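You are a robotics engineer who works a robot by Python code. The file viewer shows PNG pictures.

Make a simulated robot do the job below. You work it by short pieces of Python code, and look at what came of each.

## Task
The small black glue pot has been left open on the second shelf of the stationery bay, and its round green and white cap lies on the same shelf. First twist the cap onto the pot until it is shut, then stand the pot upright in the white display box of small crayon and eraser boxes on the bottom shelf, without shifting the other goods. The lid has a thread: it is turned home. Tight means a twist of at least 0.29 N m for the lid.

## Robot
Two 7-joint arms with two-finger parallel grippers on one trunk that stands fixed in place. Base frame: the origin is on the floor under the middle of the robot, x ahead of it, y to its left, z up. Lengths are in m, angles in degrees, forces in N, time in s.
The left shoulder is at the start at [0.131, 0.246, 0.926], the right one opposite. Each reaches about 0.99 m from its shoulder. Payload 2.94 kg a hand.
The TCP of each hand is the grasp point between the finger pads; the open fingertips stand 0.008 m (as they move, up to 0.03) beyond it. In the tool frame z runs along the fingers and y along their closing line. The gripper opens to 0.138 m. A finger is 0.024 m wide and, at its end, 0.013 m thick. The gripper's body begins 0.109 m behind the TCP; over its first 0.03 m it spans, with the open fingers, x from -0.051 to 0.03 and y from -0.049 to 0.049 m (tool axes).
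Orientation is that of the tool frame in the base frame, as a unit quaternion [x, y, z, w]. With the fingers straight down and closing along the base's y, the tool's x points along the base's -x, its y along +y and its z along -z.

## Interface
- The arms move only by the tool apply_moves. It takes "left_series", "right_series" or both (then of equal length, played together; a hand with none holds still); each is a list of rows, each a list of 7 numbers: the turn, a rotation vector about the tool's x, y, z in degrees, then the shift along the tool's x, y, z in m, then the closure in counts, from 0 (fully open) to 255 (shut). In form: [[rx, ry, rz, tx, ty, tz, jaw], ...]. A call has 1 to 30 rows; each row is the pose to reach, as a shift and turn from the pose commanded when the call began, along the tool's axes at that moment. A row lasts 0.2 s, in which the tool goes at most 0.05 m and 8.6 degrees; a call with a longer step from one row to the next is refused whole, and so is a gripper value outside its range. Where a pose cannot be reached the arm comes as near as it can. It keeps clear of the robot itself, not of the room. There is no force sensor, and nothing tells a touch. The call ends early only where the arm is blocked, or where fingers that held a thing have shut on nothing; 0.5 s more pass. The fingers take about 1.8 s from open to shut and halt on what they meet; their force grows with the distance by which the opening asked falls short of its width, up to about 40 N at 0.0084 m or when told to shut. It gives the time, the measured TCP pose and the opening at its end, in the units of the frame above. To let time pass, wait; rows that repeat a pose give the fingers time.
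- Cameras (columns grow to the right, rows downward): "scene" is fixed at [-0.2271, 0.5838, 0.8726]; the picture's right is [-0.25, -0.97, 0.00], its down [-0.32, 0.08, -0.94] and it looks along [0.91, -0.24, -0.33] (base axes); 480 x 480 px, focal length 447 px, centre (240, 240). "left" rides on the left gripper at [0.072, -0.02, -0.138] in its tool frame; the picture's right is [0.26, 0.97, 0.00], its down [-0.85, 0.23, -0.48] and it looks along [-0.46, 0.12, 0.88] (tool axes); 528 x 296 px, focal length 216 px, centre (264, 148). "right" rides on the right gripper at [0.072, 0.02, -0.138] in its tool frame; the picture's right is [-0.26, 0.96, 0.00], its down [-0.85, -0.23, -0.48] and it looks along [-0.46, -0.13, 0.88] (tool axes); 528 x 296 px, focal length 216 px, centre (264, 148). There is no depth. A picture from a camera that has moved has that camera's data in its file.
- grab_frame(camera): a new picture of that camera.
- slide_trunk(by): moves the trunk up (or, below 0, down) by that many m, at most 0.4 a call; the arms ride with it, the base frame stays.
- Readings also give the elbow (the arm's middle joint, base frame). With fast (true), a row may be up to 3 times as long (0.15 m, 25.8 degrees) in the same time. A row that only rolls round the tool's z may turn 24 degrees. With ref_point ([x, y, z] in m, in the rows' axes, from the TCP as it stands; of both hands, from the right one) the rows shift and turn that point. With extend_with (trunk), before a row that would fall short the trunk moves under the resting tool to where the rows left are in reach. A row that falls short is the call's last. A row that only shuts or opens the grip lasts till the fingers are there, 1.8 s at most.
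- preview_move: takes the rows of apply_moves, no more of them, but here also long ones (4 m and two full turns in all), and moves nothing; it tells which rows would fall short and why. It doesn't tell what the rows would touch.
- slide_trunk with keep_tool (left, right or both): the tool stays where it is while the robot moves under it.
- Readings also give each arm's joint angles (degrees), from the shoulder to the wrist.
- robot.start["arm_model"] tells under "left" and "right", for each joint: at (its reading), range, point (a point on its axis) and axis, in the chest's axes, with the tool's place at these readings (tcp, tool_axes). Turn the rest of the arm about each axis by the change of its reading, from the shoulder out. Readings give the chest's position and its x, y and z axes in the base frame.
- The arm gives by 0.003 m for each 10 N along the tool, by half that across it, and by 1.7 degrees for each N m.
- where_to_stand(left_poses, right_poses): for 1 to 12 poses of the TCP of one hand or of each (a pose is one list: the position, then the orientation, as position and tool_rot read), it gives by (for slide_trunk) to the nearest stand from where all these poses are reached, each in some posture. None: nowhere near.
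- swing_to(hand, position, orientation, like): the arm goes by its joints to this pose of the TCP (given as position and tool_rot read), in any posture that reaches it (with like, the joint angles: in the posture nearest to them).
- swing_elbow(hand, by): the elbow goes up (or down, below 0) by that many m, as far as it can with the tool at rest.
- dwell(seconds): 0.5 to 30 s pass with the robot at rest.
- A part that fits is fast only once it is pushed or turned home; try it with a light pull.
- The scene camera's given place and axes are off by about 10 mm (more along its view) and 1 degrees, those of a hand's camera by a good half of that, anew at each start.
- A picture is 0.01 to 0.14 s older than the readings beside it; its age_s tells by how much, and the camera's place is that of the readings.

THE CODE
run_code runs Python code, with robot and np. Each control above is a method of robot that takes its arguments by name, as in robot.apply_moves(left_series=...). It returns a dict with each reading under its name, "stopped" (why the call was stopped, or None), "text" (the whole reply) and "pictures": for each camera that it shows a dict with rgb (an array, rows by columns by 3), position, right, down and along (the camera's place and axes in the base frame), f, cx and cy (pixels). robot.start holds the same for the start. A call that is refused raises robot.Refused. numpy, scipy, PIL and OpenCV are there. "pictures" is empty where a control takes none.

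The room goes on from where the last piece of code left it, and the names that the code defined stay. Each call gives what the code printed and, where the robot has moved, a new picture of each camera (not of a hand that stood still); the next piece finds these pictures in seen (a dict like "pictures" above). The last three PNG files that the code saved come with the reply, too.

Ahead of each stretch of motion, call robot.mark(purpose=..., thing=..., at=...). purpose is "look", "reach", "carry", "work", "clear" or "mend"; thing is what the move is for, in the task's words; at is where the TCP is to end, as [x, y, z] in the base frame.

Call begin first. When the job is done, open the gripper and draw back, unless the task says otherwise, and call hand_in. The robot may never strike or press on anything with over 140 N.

Request:
begin()

```text
The code runs in /workdir/runs/start0.
time_s: 0.0
left_position: [0.4284, 0.5754, 0.9206]
left_tool_rot: [0.0, 1.0, -0.001, 0.0]
left_finger_gap: 0.1378
left_joint angles: [-52.4, 92.9, 103.7, 111.8, 115.4, -115.2, 23.2]
left_elbow: [0.1052, 0.6104, 1.0174]
right_position: [0.6667, 0.102, 0.8903]
right_tool_rot: [0.0, 1.0, 0.0, 0.0]
right_finger_gap: 0.1381
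right_joint angles: [117.7, 23.7, -50.3, 80.4, 94.3, -115.2, 84.8]
right_elbow: [0.545, -0.1988, 0.9984]
trunk travel left (down, up): [-0.09, 0.644]
chest position: [0.126, 0.0007, 0.9194]
chest axes: [[0.9366, -0.0002, -0.3505], [0.0, 1.0, -0.0005], [0.3505, 0.0004, 0.9366]]
at 0 s; pictures: scene, right, left
```

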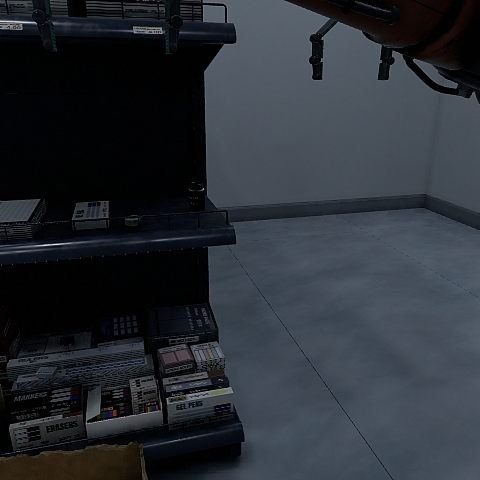

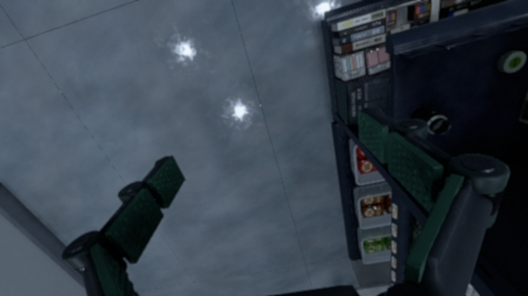

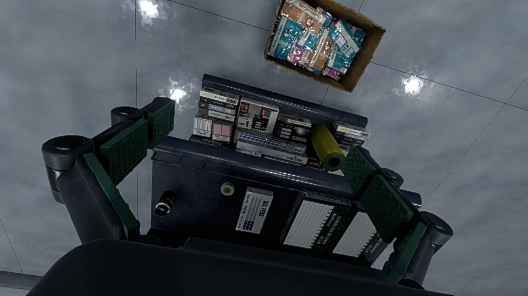

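```python
from PIL import Image
import cv2, json
print(robot.start.keys())
print(robot.start['arm_model'])
P=robot.start['pictures']
for k,v in P.items():
    print(k,{a:b for a,b in v.items() if a!='rgb'})
def enh(rgb,box=None,s=3,g=0.5):
    a=rgb if box is None else rgb[box[1]:box[3],box[0]:box[2]]
    a=(255*(a/255.)**g).astype(np.uint8)
    return cv2.resize(a,None,fx=s,fy=s,interpolation=cv2.INTER_CUBIC)
def save(n,a): Image.fromarray(a).save(n)
save('a.png',enh(P['scene']['rgb'],s=2.4))
save('b.png',enh(P['left']['rgb']))
save('c.png',enh(P['right']['rgb']))
```

```text
dict_keys(['stopped', 'text', 'time_s', 'left_position', 'left_tool_rot', 'left_finger_gap', 'left_joint angles', 'left_elbow', 'right_position', 'right_tool_rot', 'right_finger_gap', 'right_joint angles', 'right_elbow', 'trunk travel left (down, up)', 'chest position', 'chest axes', 'pictures', 'arm_model'])
{'left': {'at': [-52.35, 92.88, 103.72, 111.82, 115.36, -115.17, 23.2], 'range': [[-66.0, 170.0], [-23.0, 147.0], [-147.0, 147.0], [2.0, 144.0], [-164.0, 164.0], [-115.0, 115.0], [-172.0, 172.0]], 'point': [[0.0195, 0.1745, 0.0001], [0.0022, 0.2459, 0.0083], [-0.0198, 0.3549, 0.0243], [-0.0521, 0.6093, 0.0869], [0.0188, 0.5984, 0.1768], [0.1911, 0.5746, 0.348], [0.2103, 0.5747, 0.2965]], 'axis': [[0.0003, -0.9552, -0.2959], [0.6111, 0.2344, -0.756], [0.1959, -0.9702, -0.1424], [0.7755, 0.2422, -0.583], [-0.63, 0.3572, -0.6896], [-0.3694, -0.9189, -0.1385], [-0.3504, -0.0003, 0.9366]], 'slides': [False, False, False, False, False, False, False], 'tcp': [0.2811, 0.5747, 0.1073], 'tool_axes': [[-0.9366, 0.0006, -0.3504], [0.0005, 1.0, 0.0005], [0.3504, 0.0003, -0.9366]]}, 'right': {'at': [117.73, 23.67, -50.28, 80.4, 94.29, -115.17, 84.77], 'range': [[-66.0, 170.0], [-23.0, 147.0], [-147.0, 147.0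], [2.0, 144.0], [-164.0, 164.0], [-115.0, 115.0], [-172.0, 172.0]], 'point': [[0.0196, -0.1754, 0.0], [0.0389, -0.2399, 0.0305], [0.1377, -0.2366, 0.0839], [0.3611, -0.2003, 0.2197], [0.3819, -0.1045, 0.28], [0.4262, 0.1013, 0.4034], [0.4455, 0.1013, 0.3518]], 'axis': [[0.0, -0.9555, 0.2951], [0.4658, -0.2611, -0.8455], [0.8793, 0.0288, 0.4755], [-0.422, -0.4157, 0.8057], [-0.0712, 0.9011, 0.4277], [0.9328, -0.0917, 0.3485], [0.35, 0.0003, -0.9368]], 'slides': [False, False, False, False, False, False, False], 'tcp': [0.5162, 0.1014, 0.1626], 'tool_axes': [[-0.9368, 0.0005, -0.35], [0.0004, 1.0, 0.0005], [0.35, 0.0003, -0.9368]]}}
scene {'position': array([-0.2271,  0.5838,  0.8726]), 'right': array([-0.2497, -0.9683,  0.    ]), 'down': array([-0.323 ,  0.0833, -0.9427]), 'along': array([ 0.9129, -0.2354, -0.3336]), 'f': 446.9, 'cx': 240.0, 'cy': 240.0, 'age_s': 0.052}
right {'position': array([0.5949, 0.1229, 1.0281]), 'right': array([ 0.2611,  0.9653, -0.    ]), 'down': array([ 0.8502, -0.23  ,  0.4735]), 'along': array([ 0.4571, -0.1237, -0.8807]), 'f': 216.4, 'cx': 264.0, 'cy': 148.0, 'age_s': 0.054}
left {'position': array([0.3543, 0.5551, 1.0574]), 'right': array([-2.618e-01,  9.651e-01, -6.000e-04]), 'down': array([0.8493, 0.2306, 0.475 ]), 'along': array([ 0.4586,  0.1238, -0.88  ]), 'f': 216.4, 'cx': 264.0, 'cy': 148.0, 'age_s': 0.047}
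at 0 s; pictures: a.png, b.png, c.png
```

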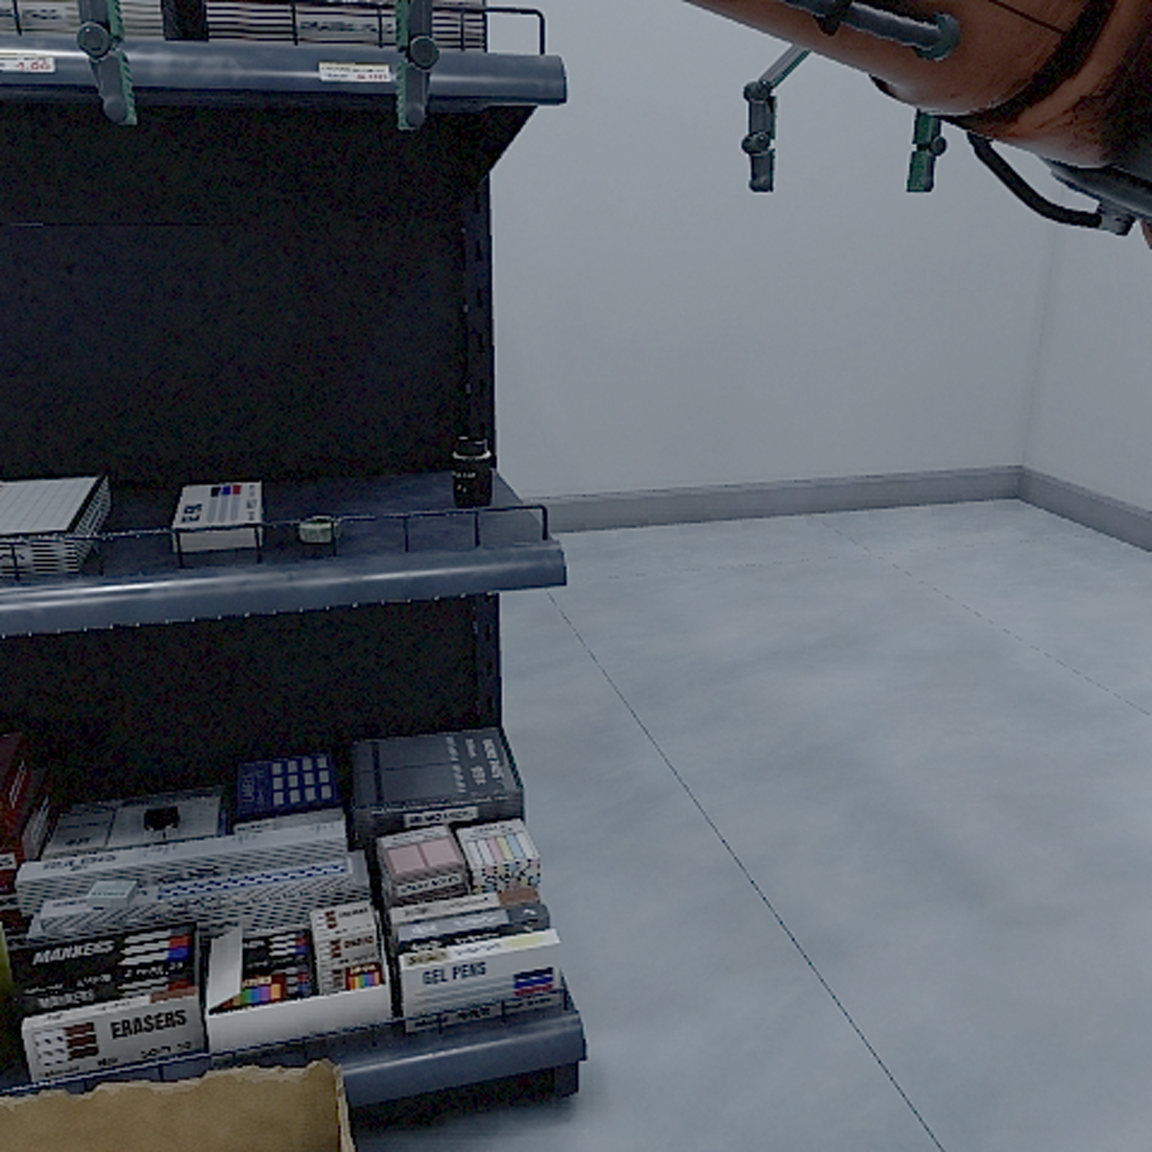

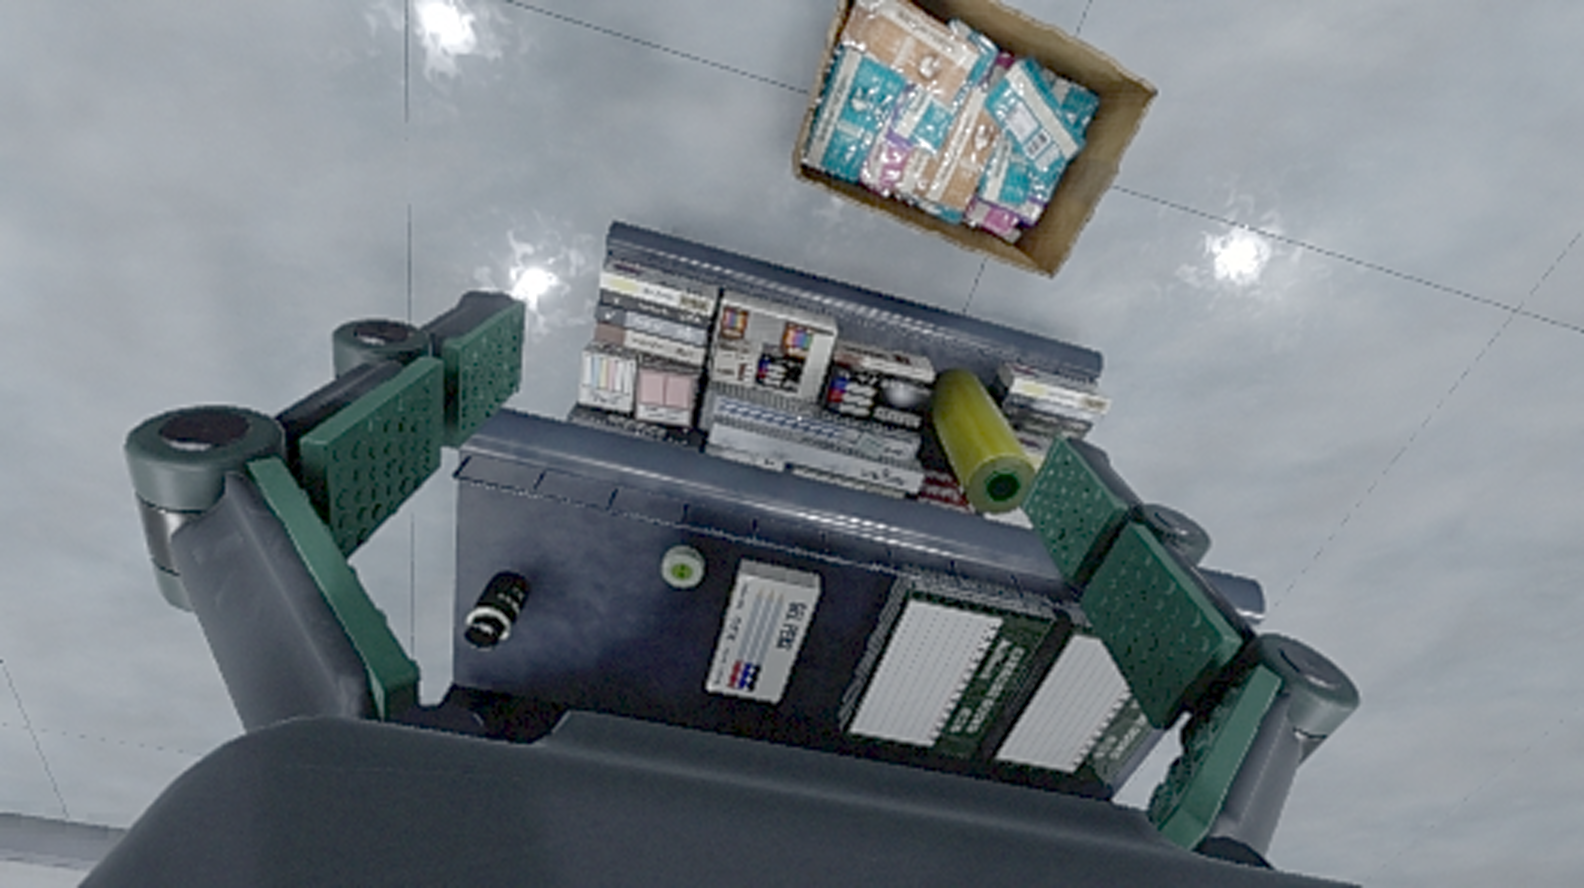

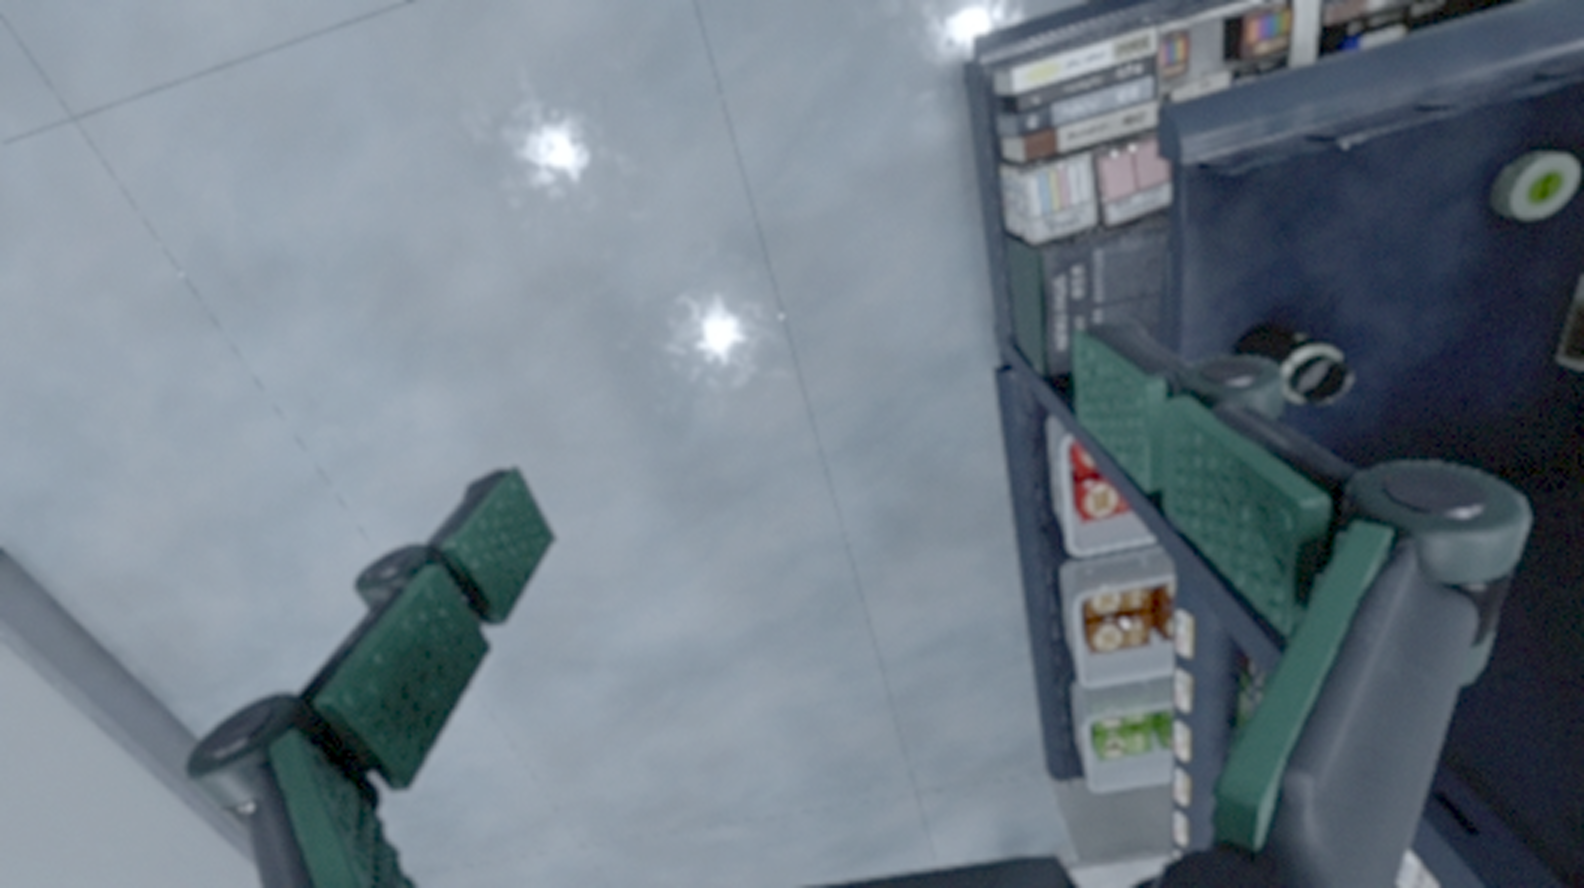

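```python
def ray(c,u,v):
    d=c['along']+c['right']*(u-c['cx'])/c['f']+c['down']*(v-c['cy'])/c['f']
    return np.array(c['position']),d/np.linalg.norm(d)
def tri(*obs):
    A=np.zeros((3,3));b=np.zeros(3);R=[ray(*o) for o in obs]
    for p,d in R:
        M=np.eye(3)-np.outer(d,d);A+=M;b+=M@p
    x=np.linalg.solve(A,b)
    return x.round(4),[round(float(np.linalg.norm(np.cross(x-p,d))),4) for p,d in R]
def proj(c,x):
    d=np.array(x)-c['position'];z=d@c['along']
    return np.array([c['cx']+c['f']*(d@c['right'])/z,c['cy']+c['f']*(d@c['down'])/z]).T
def onz(c,u,v,z):
    p,d=ray(c,u,v);return (p+d*(z-p[2])/d[2]).round(4)
def zoom(c,box,s=8,g=0.5,step=10):
    a=enh(c['rgb'],box,s,g).copy()
    for u in range((box[0]+step-1)//step*step,box[2],step):
        x=int((u-box[0]+.5)*s); cv2.line(a,(x,0),(x,8),(255,255,0),1);cv2.putText(a,str(u),(x-10,20),0,0.35,(255,255,0))
    for v in range((box[1]+step-1)//step*step,box[3],step):
        y=int((v-box[1]+.5)*s); cv2.line(a,(0,y),(8,y),(255,255,0),1);cv2.putText(a,str(v),(10,y+4),0,0.35,(255,255,0))
    return a
def avg(cam,n=6):
    L=[robot.grab_frame(camera=cam)['pictures'][cam] for i in range(n)]
    c=dict(L[-1]);c['rgb']=np.mean([l['rgb'] for l in L],0);return c
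S0=avg('scene');L0=avg('left');R0=avg('right')
save('a.png',zoom(S0,(100,160,250,260),8))
save('b.png',zoom(L0,(140,120,290,240),8))
save('c.png',zoom(S0,(60,330,260,470),6))
```

```text
at 0 s; pictures: a.png, b.png, c.png
```

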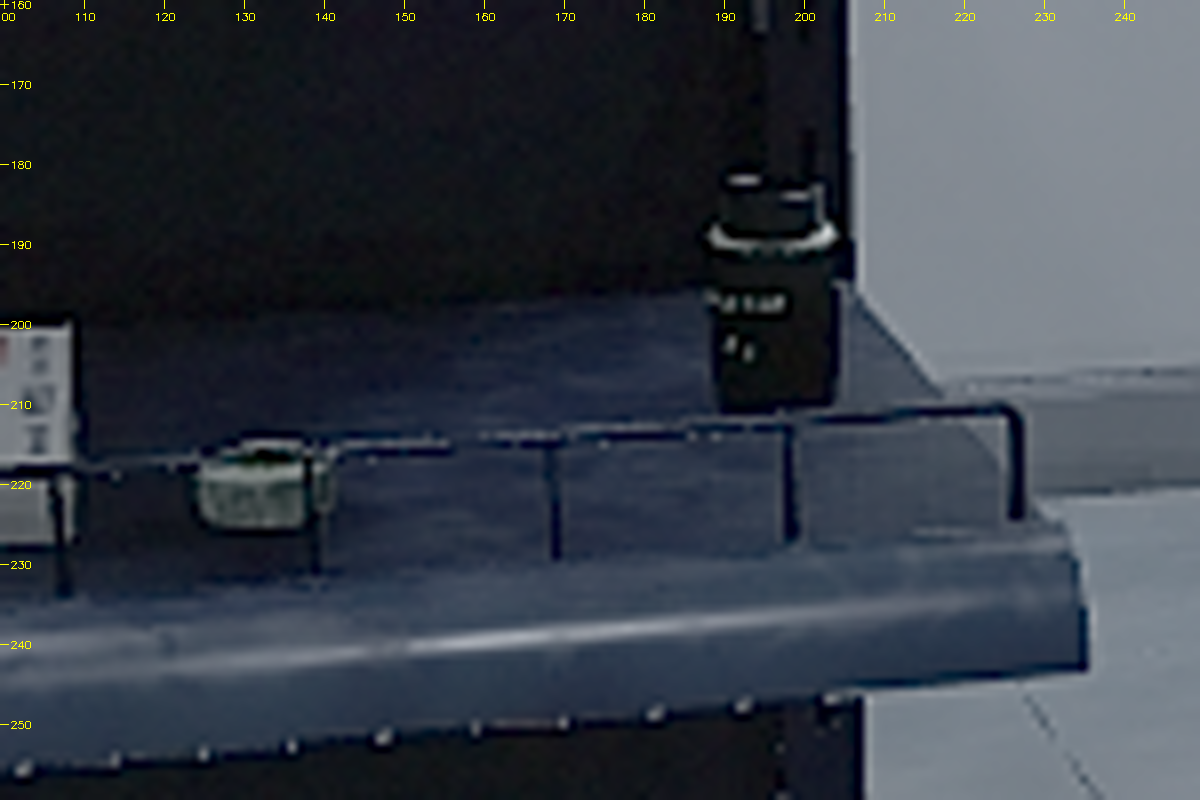

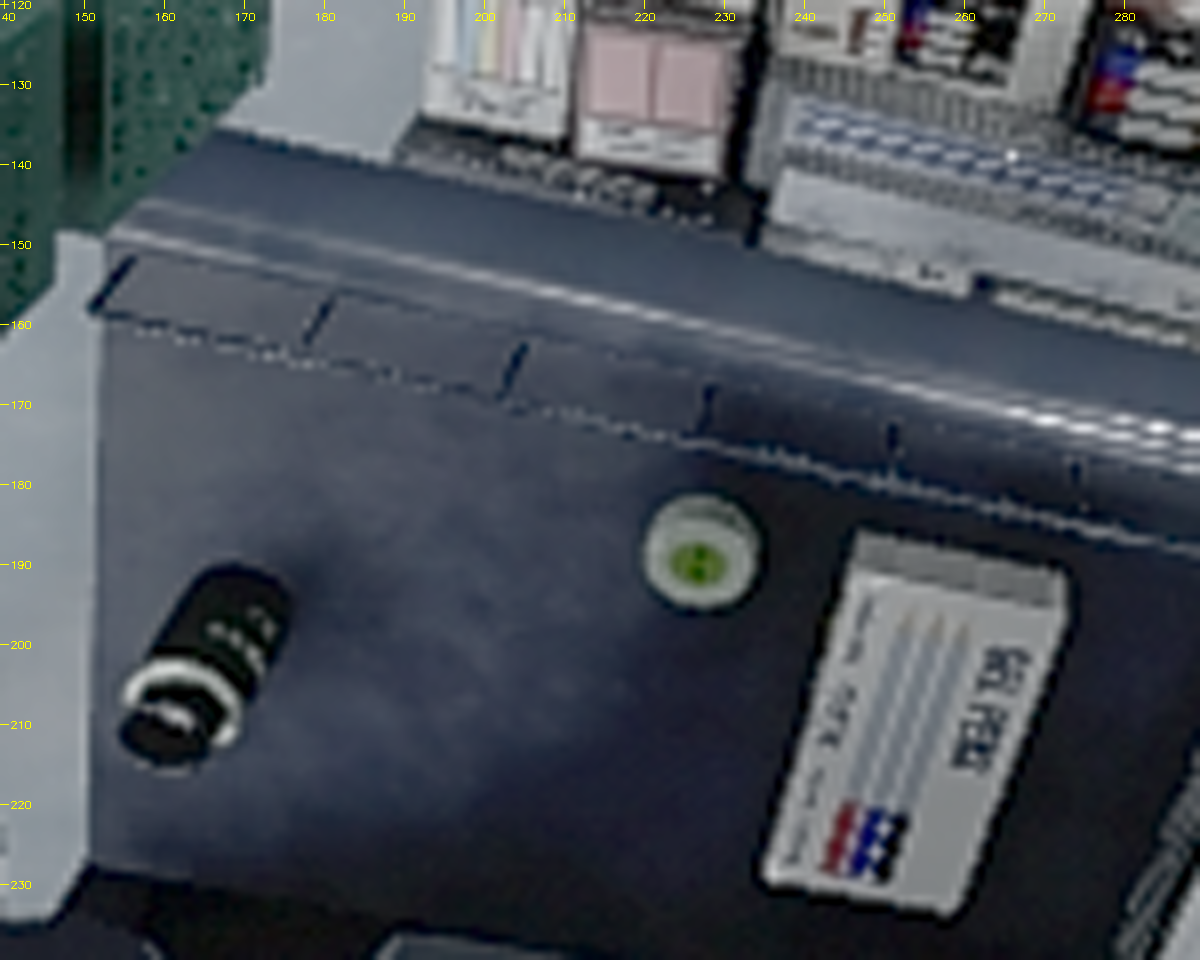

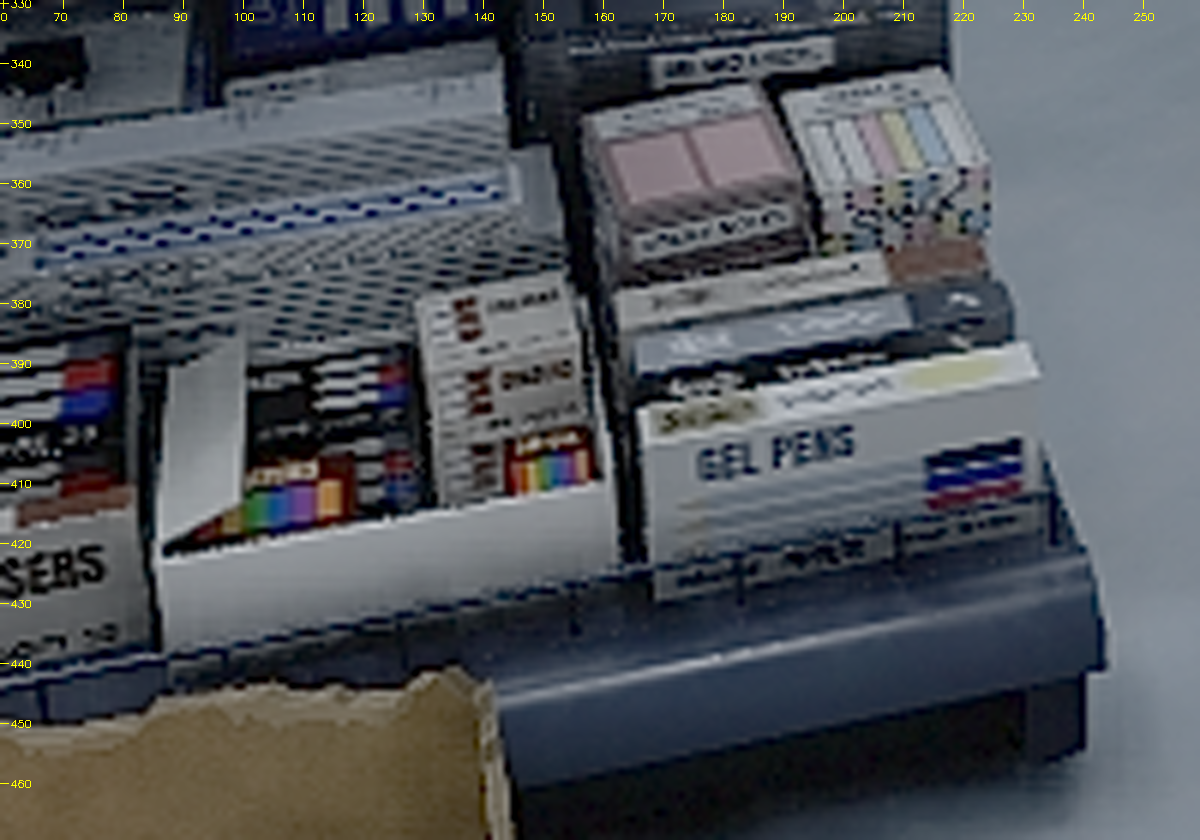

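```python
save('a.png',zoom(R0,(390,20,528,150),8))
save('b.png',zoom(L0,(220,80,300,145),14,g=0.7))
save('c.png',zoom(R0,(310,0,460,70),8,g=0.7))
```

```text
at 0 s; pictures: a.png, b.png, c.png
```

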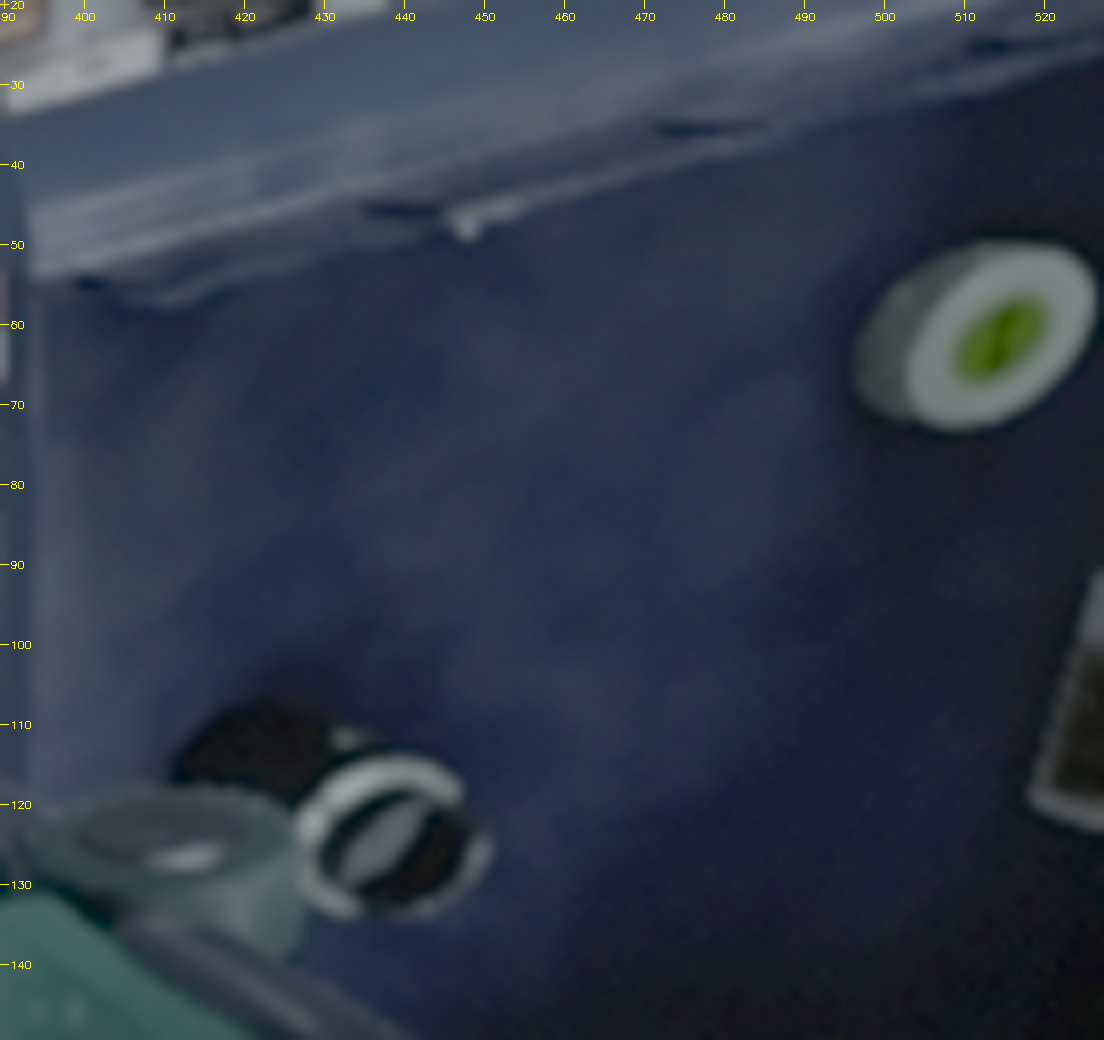

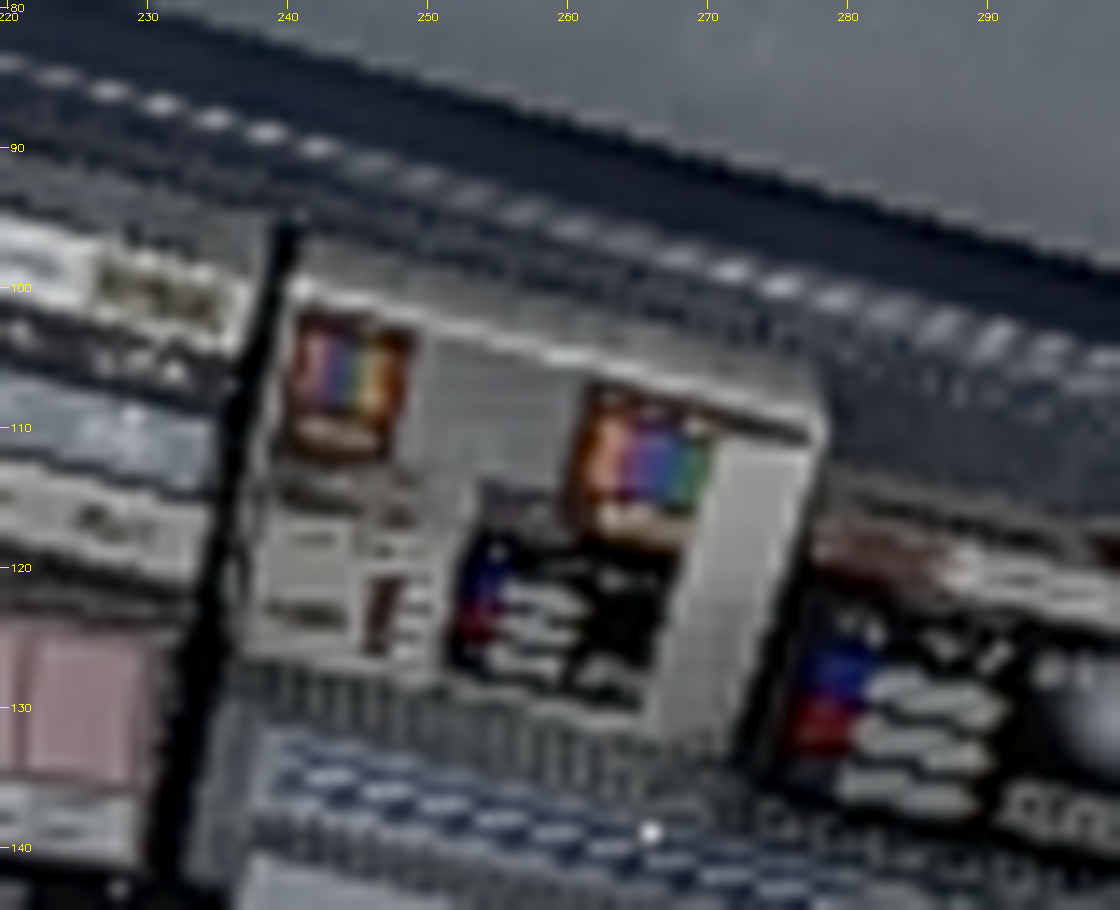

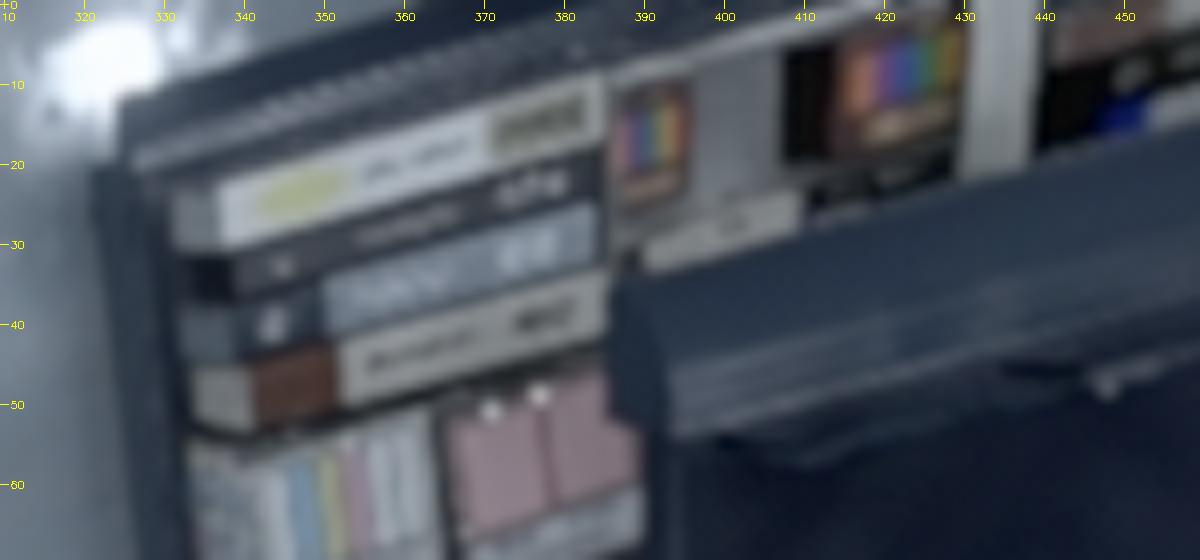

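```python
pts={
'cap':[(S0,132.5,216.5),(L0,226.7,190),(R0,514.5,61.7)],
'pot top':[(S0,196,183),(L0,160,211.5),(R0,440,126.5)],
'rail end foot':[(S0,226.5,224.5),(L0,156,151.7),(R0,399.5,55)],
'rail end top':[(S0,226.3,210.5),(L0,151,158),(R0,410,57)],
'post1 foot':[(S0,198.3,227.3),(L0,180.7,156.7),(R0,435,45.5)],
'post2 foot':[(S0,169,229.5),(L0,205,162.2),(R0,472,35.5)],
'post3 foot':[(S0,139,231.7),(L0,228.3,167.7),(R0,511,25.5)],
'box FR':[(S0,160.5,409.5),(L0,240,99.7),(R0,386,9)],
'box FL':[(S0,86,422),(L0,278,109.5)],
'gel pen FR':[(S0,232.7,392.5),(R0,337,22.3)],
'gel pen FL':[(S0,167.5,403.3),(R0,384.5,8)],
'pink c':[(S0,176,356),(L0,220.7,129.5),(R0,378,55.5)],
}
for k,v in pts.items():
    print(k,tri(*v))
    if len(v)==3: print('    LR',tri(*v[1:]))
```

```text
cap (array([0.7626, 0.5671, 0.5868]), [0.01, 0.0127, 0.0054])
    LR (array([0.7592, 0.5589, 0.5914]), [0.0076, 0.0076])
pot top (array([0.835 , 0.4095, 0.6392]), [0.0108, 0.0117, 0.0046])
    LR (array([0.8314, 0.4027, 0.6419]), [0.0064, 0.0064])
rail end foot (array([0.6974, 0.3665, 0.5729]), [0.0096, 0.011, 0.0046])
    LR (array([0.6955, 0.3609, 0.5753]), [0.0065, 0.0065])
rail end top (array([0.6977, 0.3674, 0.6048]), [0.0088, 0.011, 0.0052])
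    LR (array([0.6961, 0.3622, 0.6063]), [0.0071, 0.0071])
post1 foot (array([0.697 , 0.4301, 0.5719]), [0.0095, 0.0121, 0.0054])
    LR (array([0.6947, 0.4237, 0.5761]), [0.0076, 0.0076])
post2 foot (array([0.6971, 0.494 , 0.5719]), [0.0093, 0.0122, 0.0055])
    LR (array([0.6946, 0.487 , 0.5767]), [0.0076, 0.0076])
post3 foot (array([0.6978, 0.5576, 0.5724]), [0.009, 0.0127, 0.0062])
    LR (array([0.6948, 0.5496, 0.5786]), [0.008, 0.008])
box FR (array([0.6323, 0.5379, 0.1597]), [0.0134, 0.0158, 0.0054])
    LR (array([0.6293, 0.5276, 0.1745]), [0.0085, 0.0085])
box FL (array([0.622 , 0.7011, 0.1689]), [0.0121, 0.0121])
gel pen FR (array([0.6347, 0.3757, 0.1701]), [0.004, 0.004])
gel pen FL (array([0.6339, 0.5319, 0.1716]), [0.003, 0.003])
pink c (array([0.7646, 0.486 , 0.2092]), [0.0116, 0.0143, 0.0053])
    LR (array([0.7595, 0.4774, 0.2234]), [0.0079, 0.0079])
at 0 s; pictures: none, as the robot has not moved
```

```python
from scipy.spatial.transform import Rotation as Rot, Slerp
def onx(c,u,v,x):
    p,d=ray(c,u,v);return (p+d*(x-p[0])/d[0]).round(4)
def ony(c,u,v,y):
    p,d=ray(c,u,v);return (p+d*(y-p[1])/d[1]).round(4)
for n,u,v in [('2nd front bottom',235.3,243),('2nd front top',233,226),('2nd back',206,195),('3rd front bottom',235.5,43),('3rd front top',234,24),('bracket front',222,44),('bracket back',204,72),('1st front bottom',243.5,440.5),('1st front top',241,422),('foot',240.5,455)]:
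    print(n,ony(S0,u,v,0.362))
def side(yaw,pitch,up=1):
    y,p=np.radians([yaw,pitch])
    z=np.array([np.cos(y)*np.cos(p),np.sin(y)*np.cos(p),-np.sin(p)])
    x=up*np.array([np.cos(y)*np.sin(p),np.sin(y)*np.sin(p),np.cos(p)])
    return Rot.from_matrix(np.c_[x,np.cross(z,x),z])
pot=np.array([0.835,0.409,0.598])
for yaw in (35,43,50,60):
  for pitch in (0,10,20,30):
    R=side(yaw,pitch);p=pot-R.as_matrix()[:,2]*0.012
    r=robot.where_to_stand(right_poses=[list(p)+list(R.as_quat())])
    print(yaw,pitch,r['text'][:200].replace('\n',' | '))
```

```text
2nd front bottom [0.6746 0.362  0.537 ]
2nd front top [0.6955 0.362  0.57  ]
2nd back [1.0303 0.362  0.5614]
3rd front bottom [0.6671 0.362  0.9419]
3rd front top [0.6784 0.362  0.9757]
bracket front [0.7866 0.362  0.9486]
bracket back [1.0122 0.362  0.897 ]
1st front bottom [0.5992 0.362  0.0565]
1st front top [0.6233 0.362  0.0911]
foot [ 0.628   0.362  -0.0163]
35 0 by: None
35 10 by: None
35 20 by: None
35 30 by: None
43 0 by: None
43 10 by: None
43 20 by: None
43 30 by: None
50 0 by: None
50 10 by: None
50 20 by: None
50 30 by: None
60 0 by: None
60 10 by: None
60 20 by: None
60 30 by: None
at 0 s; pictures: scene
```

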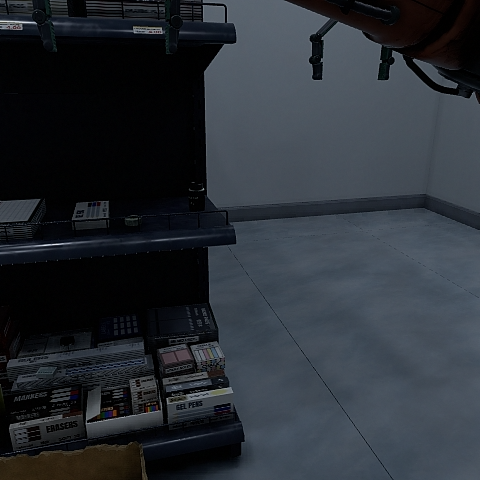

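```python
import time
t=time.time()
for yaw,pitch in ((45,15),(45,25),(55,15),(55,25),(35,20)):
  out=[]
  for back in (0.02,0.04,0.06,0.09,0.12):
    R=side(yaw,pitch);p=pot-R.as_matrix()[:,2]*back
    r=robot.where_to_stand(right_poses=[list(p)+list(R.as_quat())])
    out.append((back,r['by']))
  print(yaw,pitch,out)
def down(yaw):
    # yaw = heading of tool x (camera side)
    y=np.radians(yaw);x=np.array([np.cos(y),np.sin(y),0]);z=np.array([0,0,-1.])
    return Rot.from_matrix(np.c_[x,np.cross(z,x),z])
for n,p in (('cap',[0.763,0.567,0.6]),('pot',[0.835,0.409,0.65]),('box',[0.66,0.6,0.18])):
    print(n,[(y,robot.where_to_stand(left_poses=[p+list(down(y).as_quat())])['by']) for y in (180,90,0,-90)])
print(time.time()-t)
```

```text
45 15 [(0.02, None), (0.04, 0.0), (0.06, 0.0), (0.09, 0.0), (0.12, 0.0)]
45 25 [(0.02, None), (0.04, 0.0), (0.06, 0.0), (0.09, 0.0), (0.12, 0.0)]
55 15 [(0.02, None), (0.04, 0.0), (0.06, 0.0), (0.09, 0.0), (0.12, 0.0)]
55 25 [(0.02, None), (0.04, 0.0), (0.06, 0.0), (0.09, 0.0), (0.12, 0.0)]
35 20 [(0.02, None), (0.04, 0.0), (0.06, 0.0), (0.09, 0.0), (0.12, 0.0)]
cap [(180, None), (90, None), (0, None), (-90, None)]
pot [(180, None), (90, None), (0, None), (-90, None)]
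box [(180, None), (90, None), (0, None), (-90, None)]
1.553670883178711
at 0 s; pictures: scene
```

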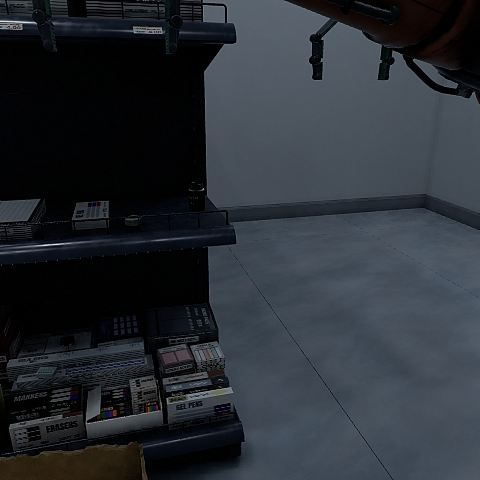

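```python
from scipy.optimize import least_squares
AM=robot.start['arm_model']
ST=robot.start
def chest(st): return np.array(st['chest position']),np.array(st['chest axes']).T
def fk(h,q,ch=None,full=False):
    m=AM[h];cp,cR=ch or chest(ST)
    R=np.eye(3);t=np.zeros(3);pts=[]
    for i in range(7):
        a=np.array(m['axis'][i]);a/=np.linalg.norm(a);p=np.array(m['point'][i])
        pts.append(cp+cR@(R@p+t))
        Ri=Rot.from_rotvec(a*np.radians(q[i]-m['at'][i])).as_matrix()
        t=t+R@(p-Ri@p);R=R@Ri
    p=cp+cR@(R@np.array(m['tcp'])+t);Rt=cR@R@np.array(m['tool_axes']).T
    return (p,Rot.from_matrix(Rt),np.array(pts)) if full else (p,Rot.from_matrix(Rt))
for h in ('left','right'):
    p,R,pts_=fk(h,ST[h+'_joint angles'],full=True);print(p,R.as_quat(),pts_.round(3))
    for e in (2,10,20,30,40,50):
        q=list(ST[h+'_joint angles']);q[3]=e;pp=fk(h,q,full=True)[2];print(e,np.linalg.norm(pp[5]-pp[1]))
def ik(h,p,R,q0,ch=None,w=1e-4):
    rg=np.array(AM[h]['range']);q0=np.clip(q0,rg[:,0]+.01,rg[:,1]-.01)
    def f(q):
        a,b=fk(h,q,ch);return np.r_[a-p,0.2*(b*R.inv()).as_rotvec(),w*np.radians(q-q0)]
    s=least_squares(f,q0,bounds=(rg[:,0],rg[:,1]),x_scale=57.)
    return s.x,np.linalg.norm(s.fun[:6])
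for n,p in (('cap',[0.763,0.567,0.6]),('pot',[0.835,0.409,0.65]),('box',[0.66,0.6,0.18])):
    q,e=ik('left',np.array(p),down(180),np.array([60,40,0,40,0,0,0.]));print(n,q.round(),e)
```

```text
[0.426726   0.57534964 0.92077254] [ 3.33263154e-04  9.99999405e-01 -2.90941191e-04 -9.96668391e-04] [[0.144 0.175 0.913]
 [0.131 0.247 0.926]
 [0.116 0.356 0.949]
 [0.108 0.61  1.019]
 [0.206 0.599 1.078]
 [0.427 0.575 1.178]
 [0.427 0.576 1.123]]
2 0.725114031769598
10 0.7311423108679393
20 0.7336776701339672
30 0.7306415177892788
40 0.7220572538183444
50 0.7079907404033408
[0.66663422 0.10157719 0.89040553] [ 8.45315500e-04  9.99999369e-01 -4.96005826e-04 -5.48291802e-04] [[ 0.144 -0.175  0.913]
 [ 0.173 -0.239  0.934]
 [ 0.284 -0.236  0.95 ]
 [ 0.541 -0.2    0.999]
 [ 0.582 -0.104  1.048]
 [ 0.667  0.102  1.147]
 [ 0.667  0.102  1.092]]
2 0.7252793467291541
10 0.7317494363344916
20 0.7348240942146657
30 0.7323090484902213
40 0.7242236445584507
50 0.7106297108427885
cap [  68.   40.   13.   56.   21. -112.  -13.] 9.890029596149947e-08
pot [  79.   32.    2.   55.   24. -115.    3.] 2.3587447207787682e-07
box [ 57.  40. -65.  21.  91. -43. -13.] 0.028258719277162926
at 0 s; pictures: none, as the robot has not moved
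```

```python
CMD={h:(np.array(ST[h+'_position']),Rot.from_quat(ST[h+'_tool_rot'])) for h in ('left','right')}
def row(base,p,R,jaw):
    p0,R0_=base
    return [float(x) for x in np.r_[np.degrees((R0_.inv()*R).as_rotvec()),R0_.inv().apply(np.array(p)-p0),jaw]]
def prev(h,poses,jaw=0):
    r=robot.preview_move(**{h+'_series':[row(CMD[h],p,R,jaw) for p,R in poses]});return r
r=prev('left',[([0.5,0.57,0.66],down(180)),([0.763,0.567,0.64],down(180)),([0.763,0.567,0.6],down(180))]);print(r['text']);print(r.keys())
r=prev('left',[([0.5,0.57,0.66],down(180)),([0.835,0.409,0.65],down(180))]);print(r['text'])
R=side(45,15)
r=prev('right',[(pot-R.as_matrix()[:,2]*0.15,R),(pot-R.as_matrix()[:,2]*0.04,R),(pot-R.as_matrix()[:,2]*0.02,R),(pot-R.as_matrix()[:,2]*0.01,R)]);print(r['text'])
r=prev('left',[([0.5,0.57,0.4],down(180)),([0.66,0.6,0.3],down(180)),([0.66,0.6,0.18],down(180))]);print(r['text'])
```

```text
left hand would fall short: row 2, 3 (row 2: joint 1, 2 at its end (1 is at the shoulder); short by 0.012 m and 0.0 degrees; another posture of the arm reaches the last pose; with extend_with the robot looks for a place from which the rows are in reach)
dict_keys(['stopped', 'text', 'left hand would fall short', 'pictures'])
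left hand would fall short: row 2 (row 2: joint 1, 2 at its end (1 is at the shoulder); short by 0.078 m and 0.0 degrees; another posture of the arm reaches the last pose; with extend_with the robot looks for a place from which the rows are in reach)
right hand would fall short: row 1, 2, 3, 4 (row 1: the arm would meet the robot's body; short by 0.019 m and 8.0 degrees; another posture of the arm reaches the last pose; with extend_with the robot looks for a place from which the rows are in reach)
left hand would fall short: row 2, 3 (row 2: joint 1, 2 at its end (1 is at the shoulder); short by 0.186 m and 0.0 degrees; the last pose is in reach with the trunk moved by -0.05 m; with extend_with the robot looks for a place from which the rows are in reach)
at 0 s; pictures: scene
```

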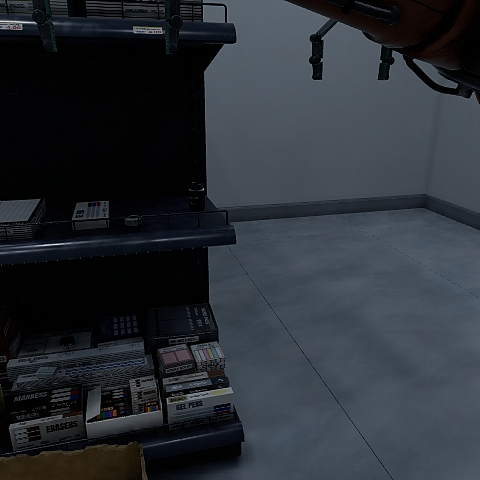

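```python
def wts(h,p,R):
    return robot.where_to_stand(**{h+'_poses':[[float(a) for a in list(p)+list(R.as_quat())]]})['by']
for z in (0.18,0.3,0.45,0.6):
    print(z,[(x,wts('left',[x,0.59,z],down(180))) for x in (0.5,0.55,0.58,0.6,0.62,0.64,0.66,0.68,0.7,0.72,0.74,0.76)])
for z in (0.18,0.3,0.45,0.6):
    print('R',z,[(x,wts('right',[x,-0.59,z],down(180))) for x in (0.5,0.55,0.58,0.6,0.62,0.64,0.66,0.68,0.7,0.72,0.74,0.76,0.78,0.8,0.82)])
```

```text
0.18 [(0.5, None), (0.55, None), (0.58, None), (0.6, None), (0.62, None), (0.64, None), (0.66, None), (0.68, None), (0.7, None), (0.72, None), (0.74, None), (0.76, None)]
0.3 [(0.5, 0.0), (0.55, 0.0), (0.58, 0.0), (0.6, 0.0), (0.62, None), (0.64, None), (0.66, None), (0.68, None), (0.7, None), (0.72, None), (0.74, None), (0.76, None)]
0.45 [(0.5, 0.0), (0.55, 0.0), (0.58, 0.0), (0.6, 0.0), (0.62, 0.0), (0.64, 0.0), (0.66, 0.0), (0.68, 0.0), (0.7, None), (0.72, None), (0.74, None), (0.76, None)]
0.6 [(0.5, 0.0), (0.55, 0.0), (0.58, 0.0), (0.6, 0.0), (0.62, 0.0), (0.64, 0.0), (0.66, 0.0), (0.68, 0.0), (0.7, 0.0), (0.72, 0.0), (0.74, None), (0.76, None)]
R 0.18 [(0.5, 0.0), (0.55, None), (0.58, None), (0.6, None), (0.62, None), (0.64, None), (0.66, None), (0.68, None), (0.7, None), (0.72, None), (0.74, None), (0.76, None), (0.78, None), (0.8, None), (0.82, None)]
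R 0.3 [(0.5, 0.0), (0.55, 0.0), (0.58, 0.0), (0.6, 0.0), (0.62, 0.0), (0.64, 0.0), (0.66, None), (0.68, None), (0.7, None), (0.72, None), (0.74, None), (0.76, None), (0.78, None), (0.8, None), (0.82, None)]
R 0.45 [(0.5, 0.0), (0.55, 0.0), (0.58, 0.0), (0.6, 0.0), (0.62, 0.0), (0.64, 0.0), (0.66, 0.0), (0.68, 0.0), (0.7, 0.0), (0.72, 0.0), (0.74, None), (0.76, None), (0.78, None), (0.8, None), (0.82, None)]
R 0.6 [(0.5, 0.0), (0.55, 0.0), (0.58, 0.0), (0.6, 0.0), (0.62, 0.0), (0.64, 0.0), (0.66, 0.0), (0.68, 0.0), (0.7, 0.0), (0.72, 0.0), (0.74, 0.0), (0.76, 0.0), (0.78, None), (0.8, None), (0.82, None)]
at 0 s; pictures: scene
```

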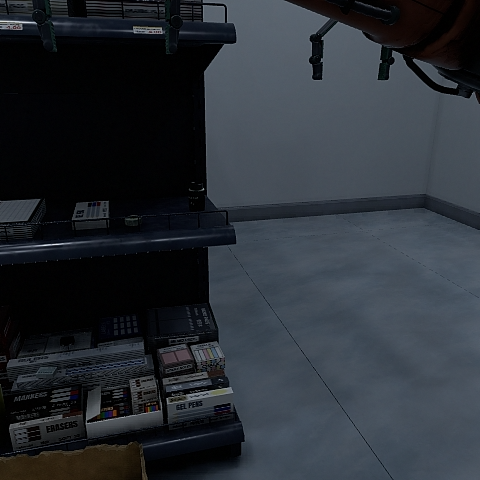

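```python
import re
def why(h,p,R):
    t=prev(h,[(p,R)])['text']
    m=re.search(r'trunk moved by (\S+)',t)
    if m: return m.group(1)
    if 'another posture' in t: return 'post'
    if 'fall short: row' in t: return 'no'
    return 'ok'
print([(x,why('left',[x,0.6,0.18],down(180))) for x in (0.6,0.62,0.64,0.66,0.68,0.7,0.72,0.74,0.76,0.78)])
print([(x,why('left',[x,0.25,0.6],down(180))) for x in (0.86,0.88,0.9,0.92,0.94,0.96,0.98)])
R=side(45,15)
print([(b,why('right',pot+R.as_matrix()[:,2]*b,R)) for b in (-0.02,-0.01,0,0.01,0.02,0.03,0.04,0.05,0.06,0.08)])
print(prev('left',[([0.76,0.6,0.18],down(180))])['text'])
```

```text
[(0.6, 'post'), (0.62, '-0.05'), (0.64, '-0.05'), (0.66, '-0.05'), (0.68, 'no'), (0.7, 'no'), (0.72, 'no'), (0.74, 'no'), (0.76, 'no'), (0.78, 'no')]
[(0.86, 'post'), (0.88, 'post'), (0.9, 'post'), (0.92, '-0.05'), (0.94, 'no'), (0.96, 'no'), (0.98, 'no')]
[(-0.02, 'post'), (-0.01, 'post'), (0, 'post'), (0.01, '-0.05'), (0.02, '-0.05'), (0.03, '-0.05'), (0.04, 'no'), (0.05, 'no'), (0.06, 'no'), (0.08, 'no')]
left hand would fall short: row 1 (row 1: joint 1, 2 at its end (1 is at the shoulder); short by 0.318 m and 0.0 degrees; no clear posture reaches the last pose from here; with extend_with the robot looks for a place from which the rows are in reach)
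at 0 s; pictures: scene
```

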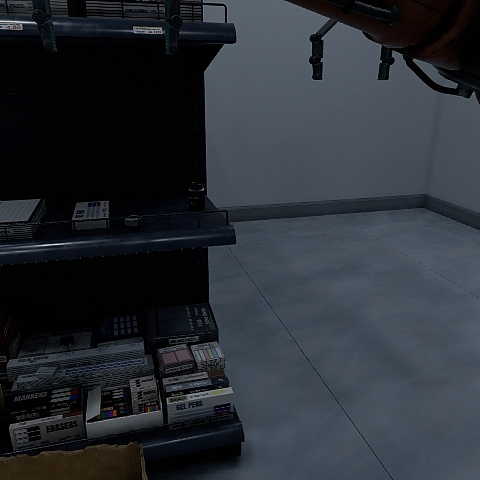

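```python
print('carton corner',tri((S0,136,442),(L0,265,57)))
LOG=[dict(st=ST,scene=S0,left=L0,right=R0)]
def upd(r):
    global ST
    ST=r
    print('stopped',r['stopped'],'t',r['time_s'])
    for h in ('left','right'):
        print(h,r[h+'_position'],r[h+'_tool_rot'],'gap',r[h+'_finger_gap'],r[h+'_joint angles'],'elbow',r[h+'_elbow'])
    print('chest',r['chest position'],r['chest axes'][0],r['trunk travel left (down, up)'])
def snap(cams=('scene','left','right'),n=4):
    d=dict(st=ST)
    for c in cams:d[c]=avg(c,n)
    LOG.append(d);print('LOG',len(LOG)-1);return d
robot.mark(purpose='reach',thing='glue pot and its cap on the second shelf',at=[0.667,0.102,0.802])
r=robot.slide_trunk(by=-0.088);upd(r)
d=snap()
```

```text
carton corner (array([0.4274, 0.5918, 0.2696]), [0.0139, 0.0139])
stopped None t 1.8
left [0.4281, 0.5751, 0.8331] [0.0, 1.0, -0.001, 0.0] gap 0.1378 [-53.7, 84.6, 113.6, 116.7, 118.6, -115.3, 22.3] elbow [0.1087, 0.603, 0.9288]
right [0.6681, 0.1021, 0.8007] [0.0, 1.0, 0.0, 0.002] gap 0.1381 [124.8, 27.9, -50.7, 90.1, 98.8, -115.1, 93.3] elbow [0.5827, -0.2123, 0.9062]
chest [0.1698, 0.0016, 0.8309] [0.882, -0.0002, -0.4713] [-0.002, 0.732]
LOG 1
at 2 s; pictures: scene, right, left
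```

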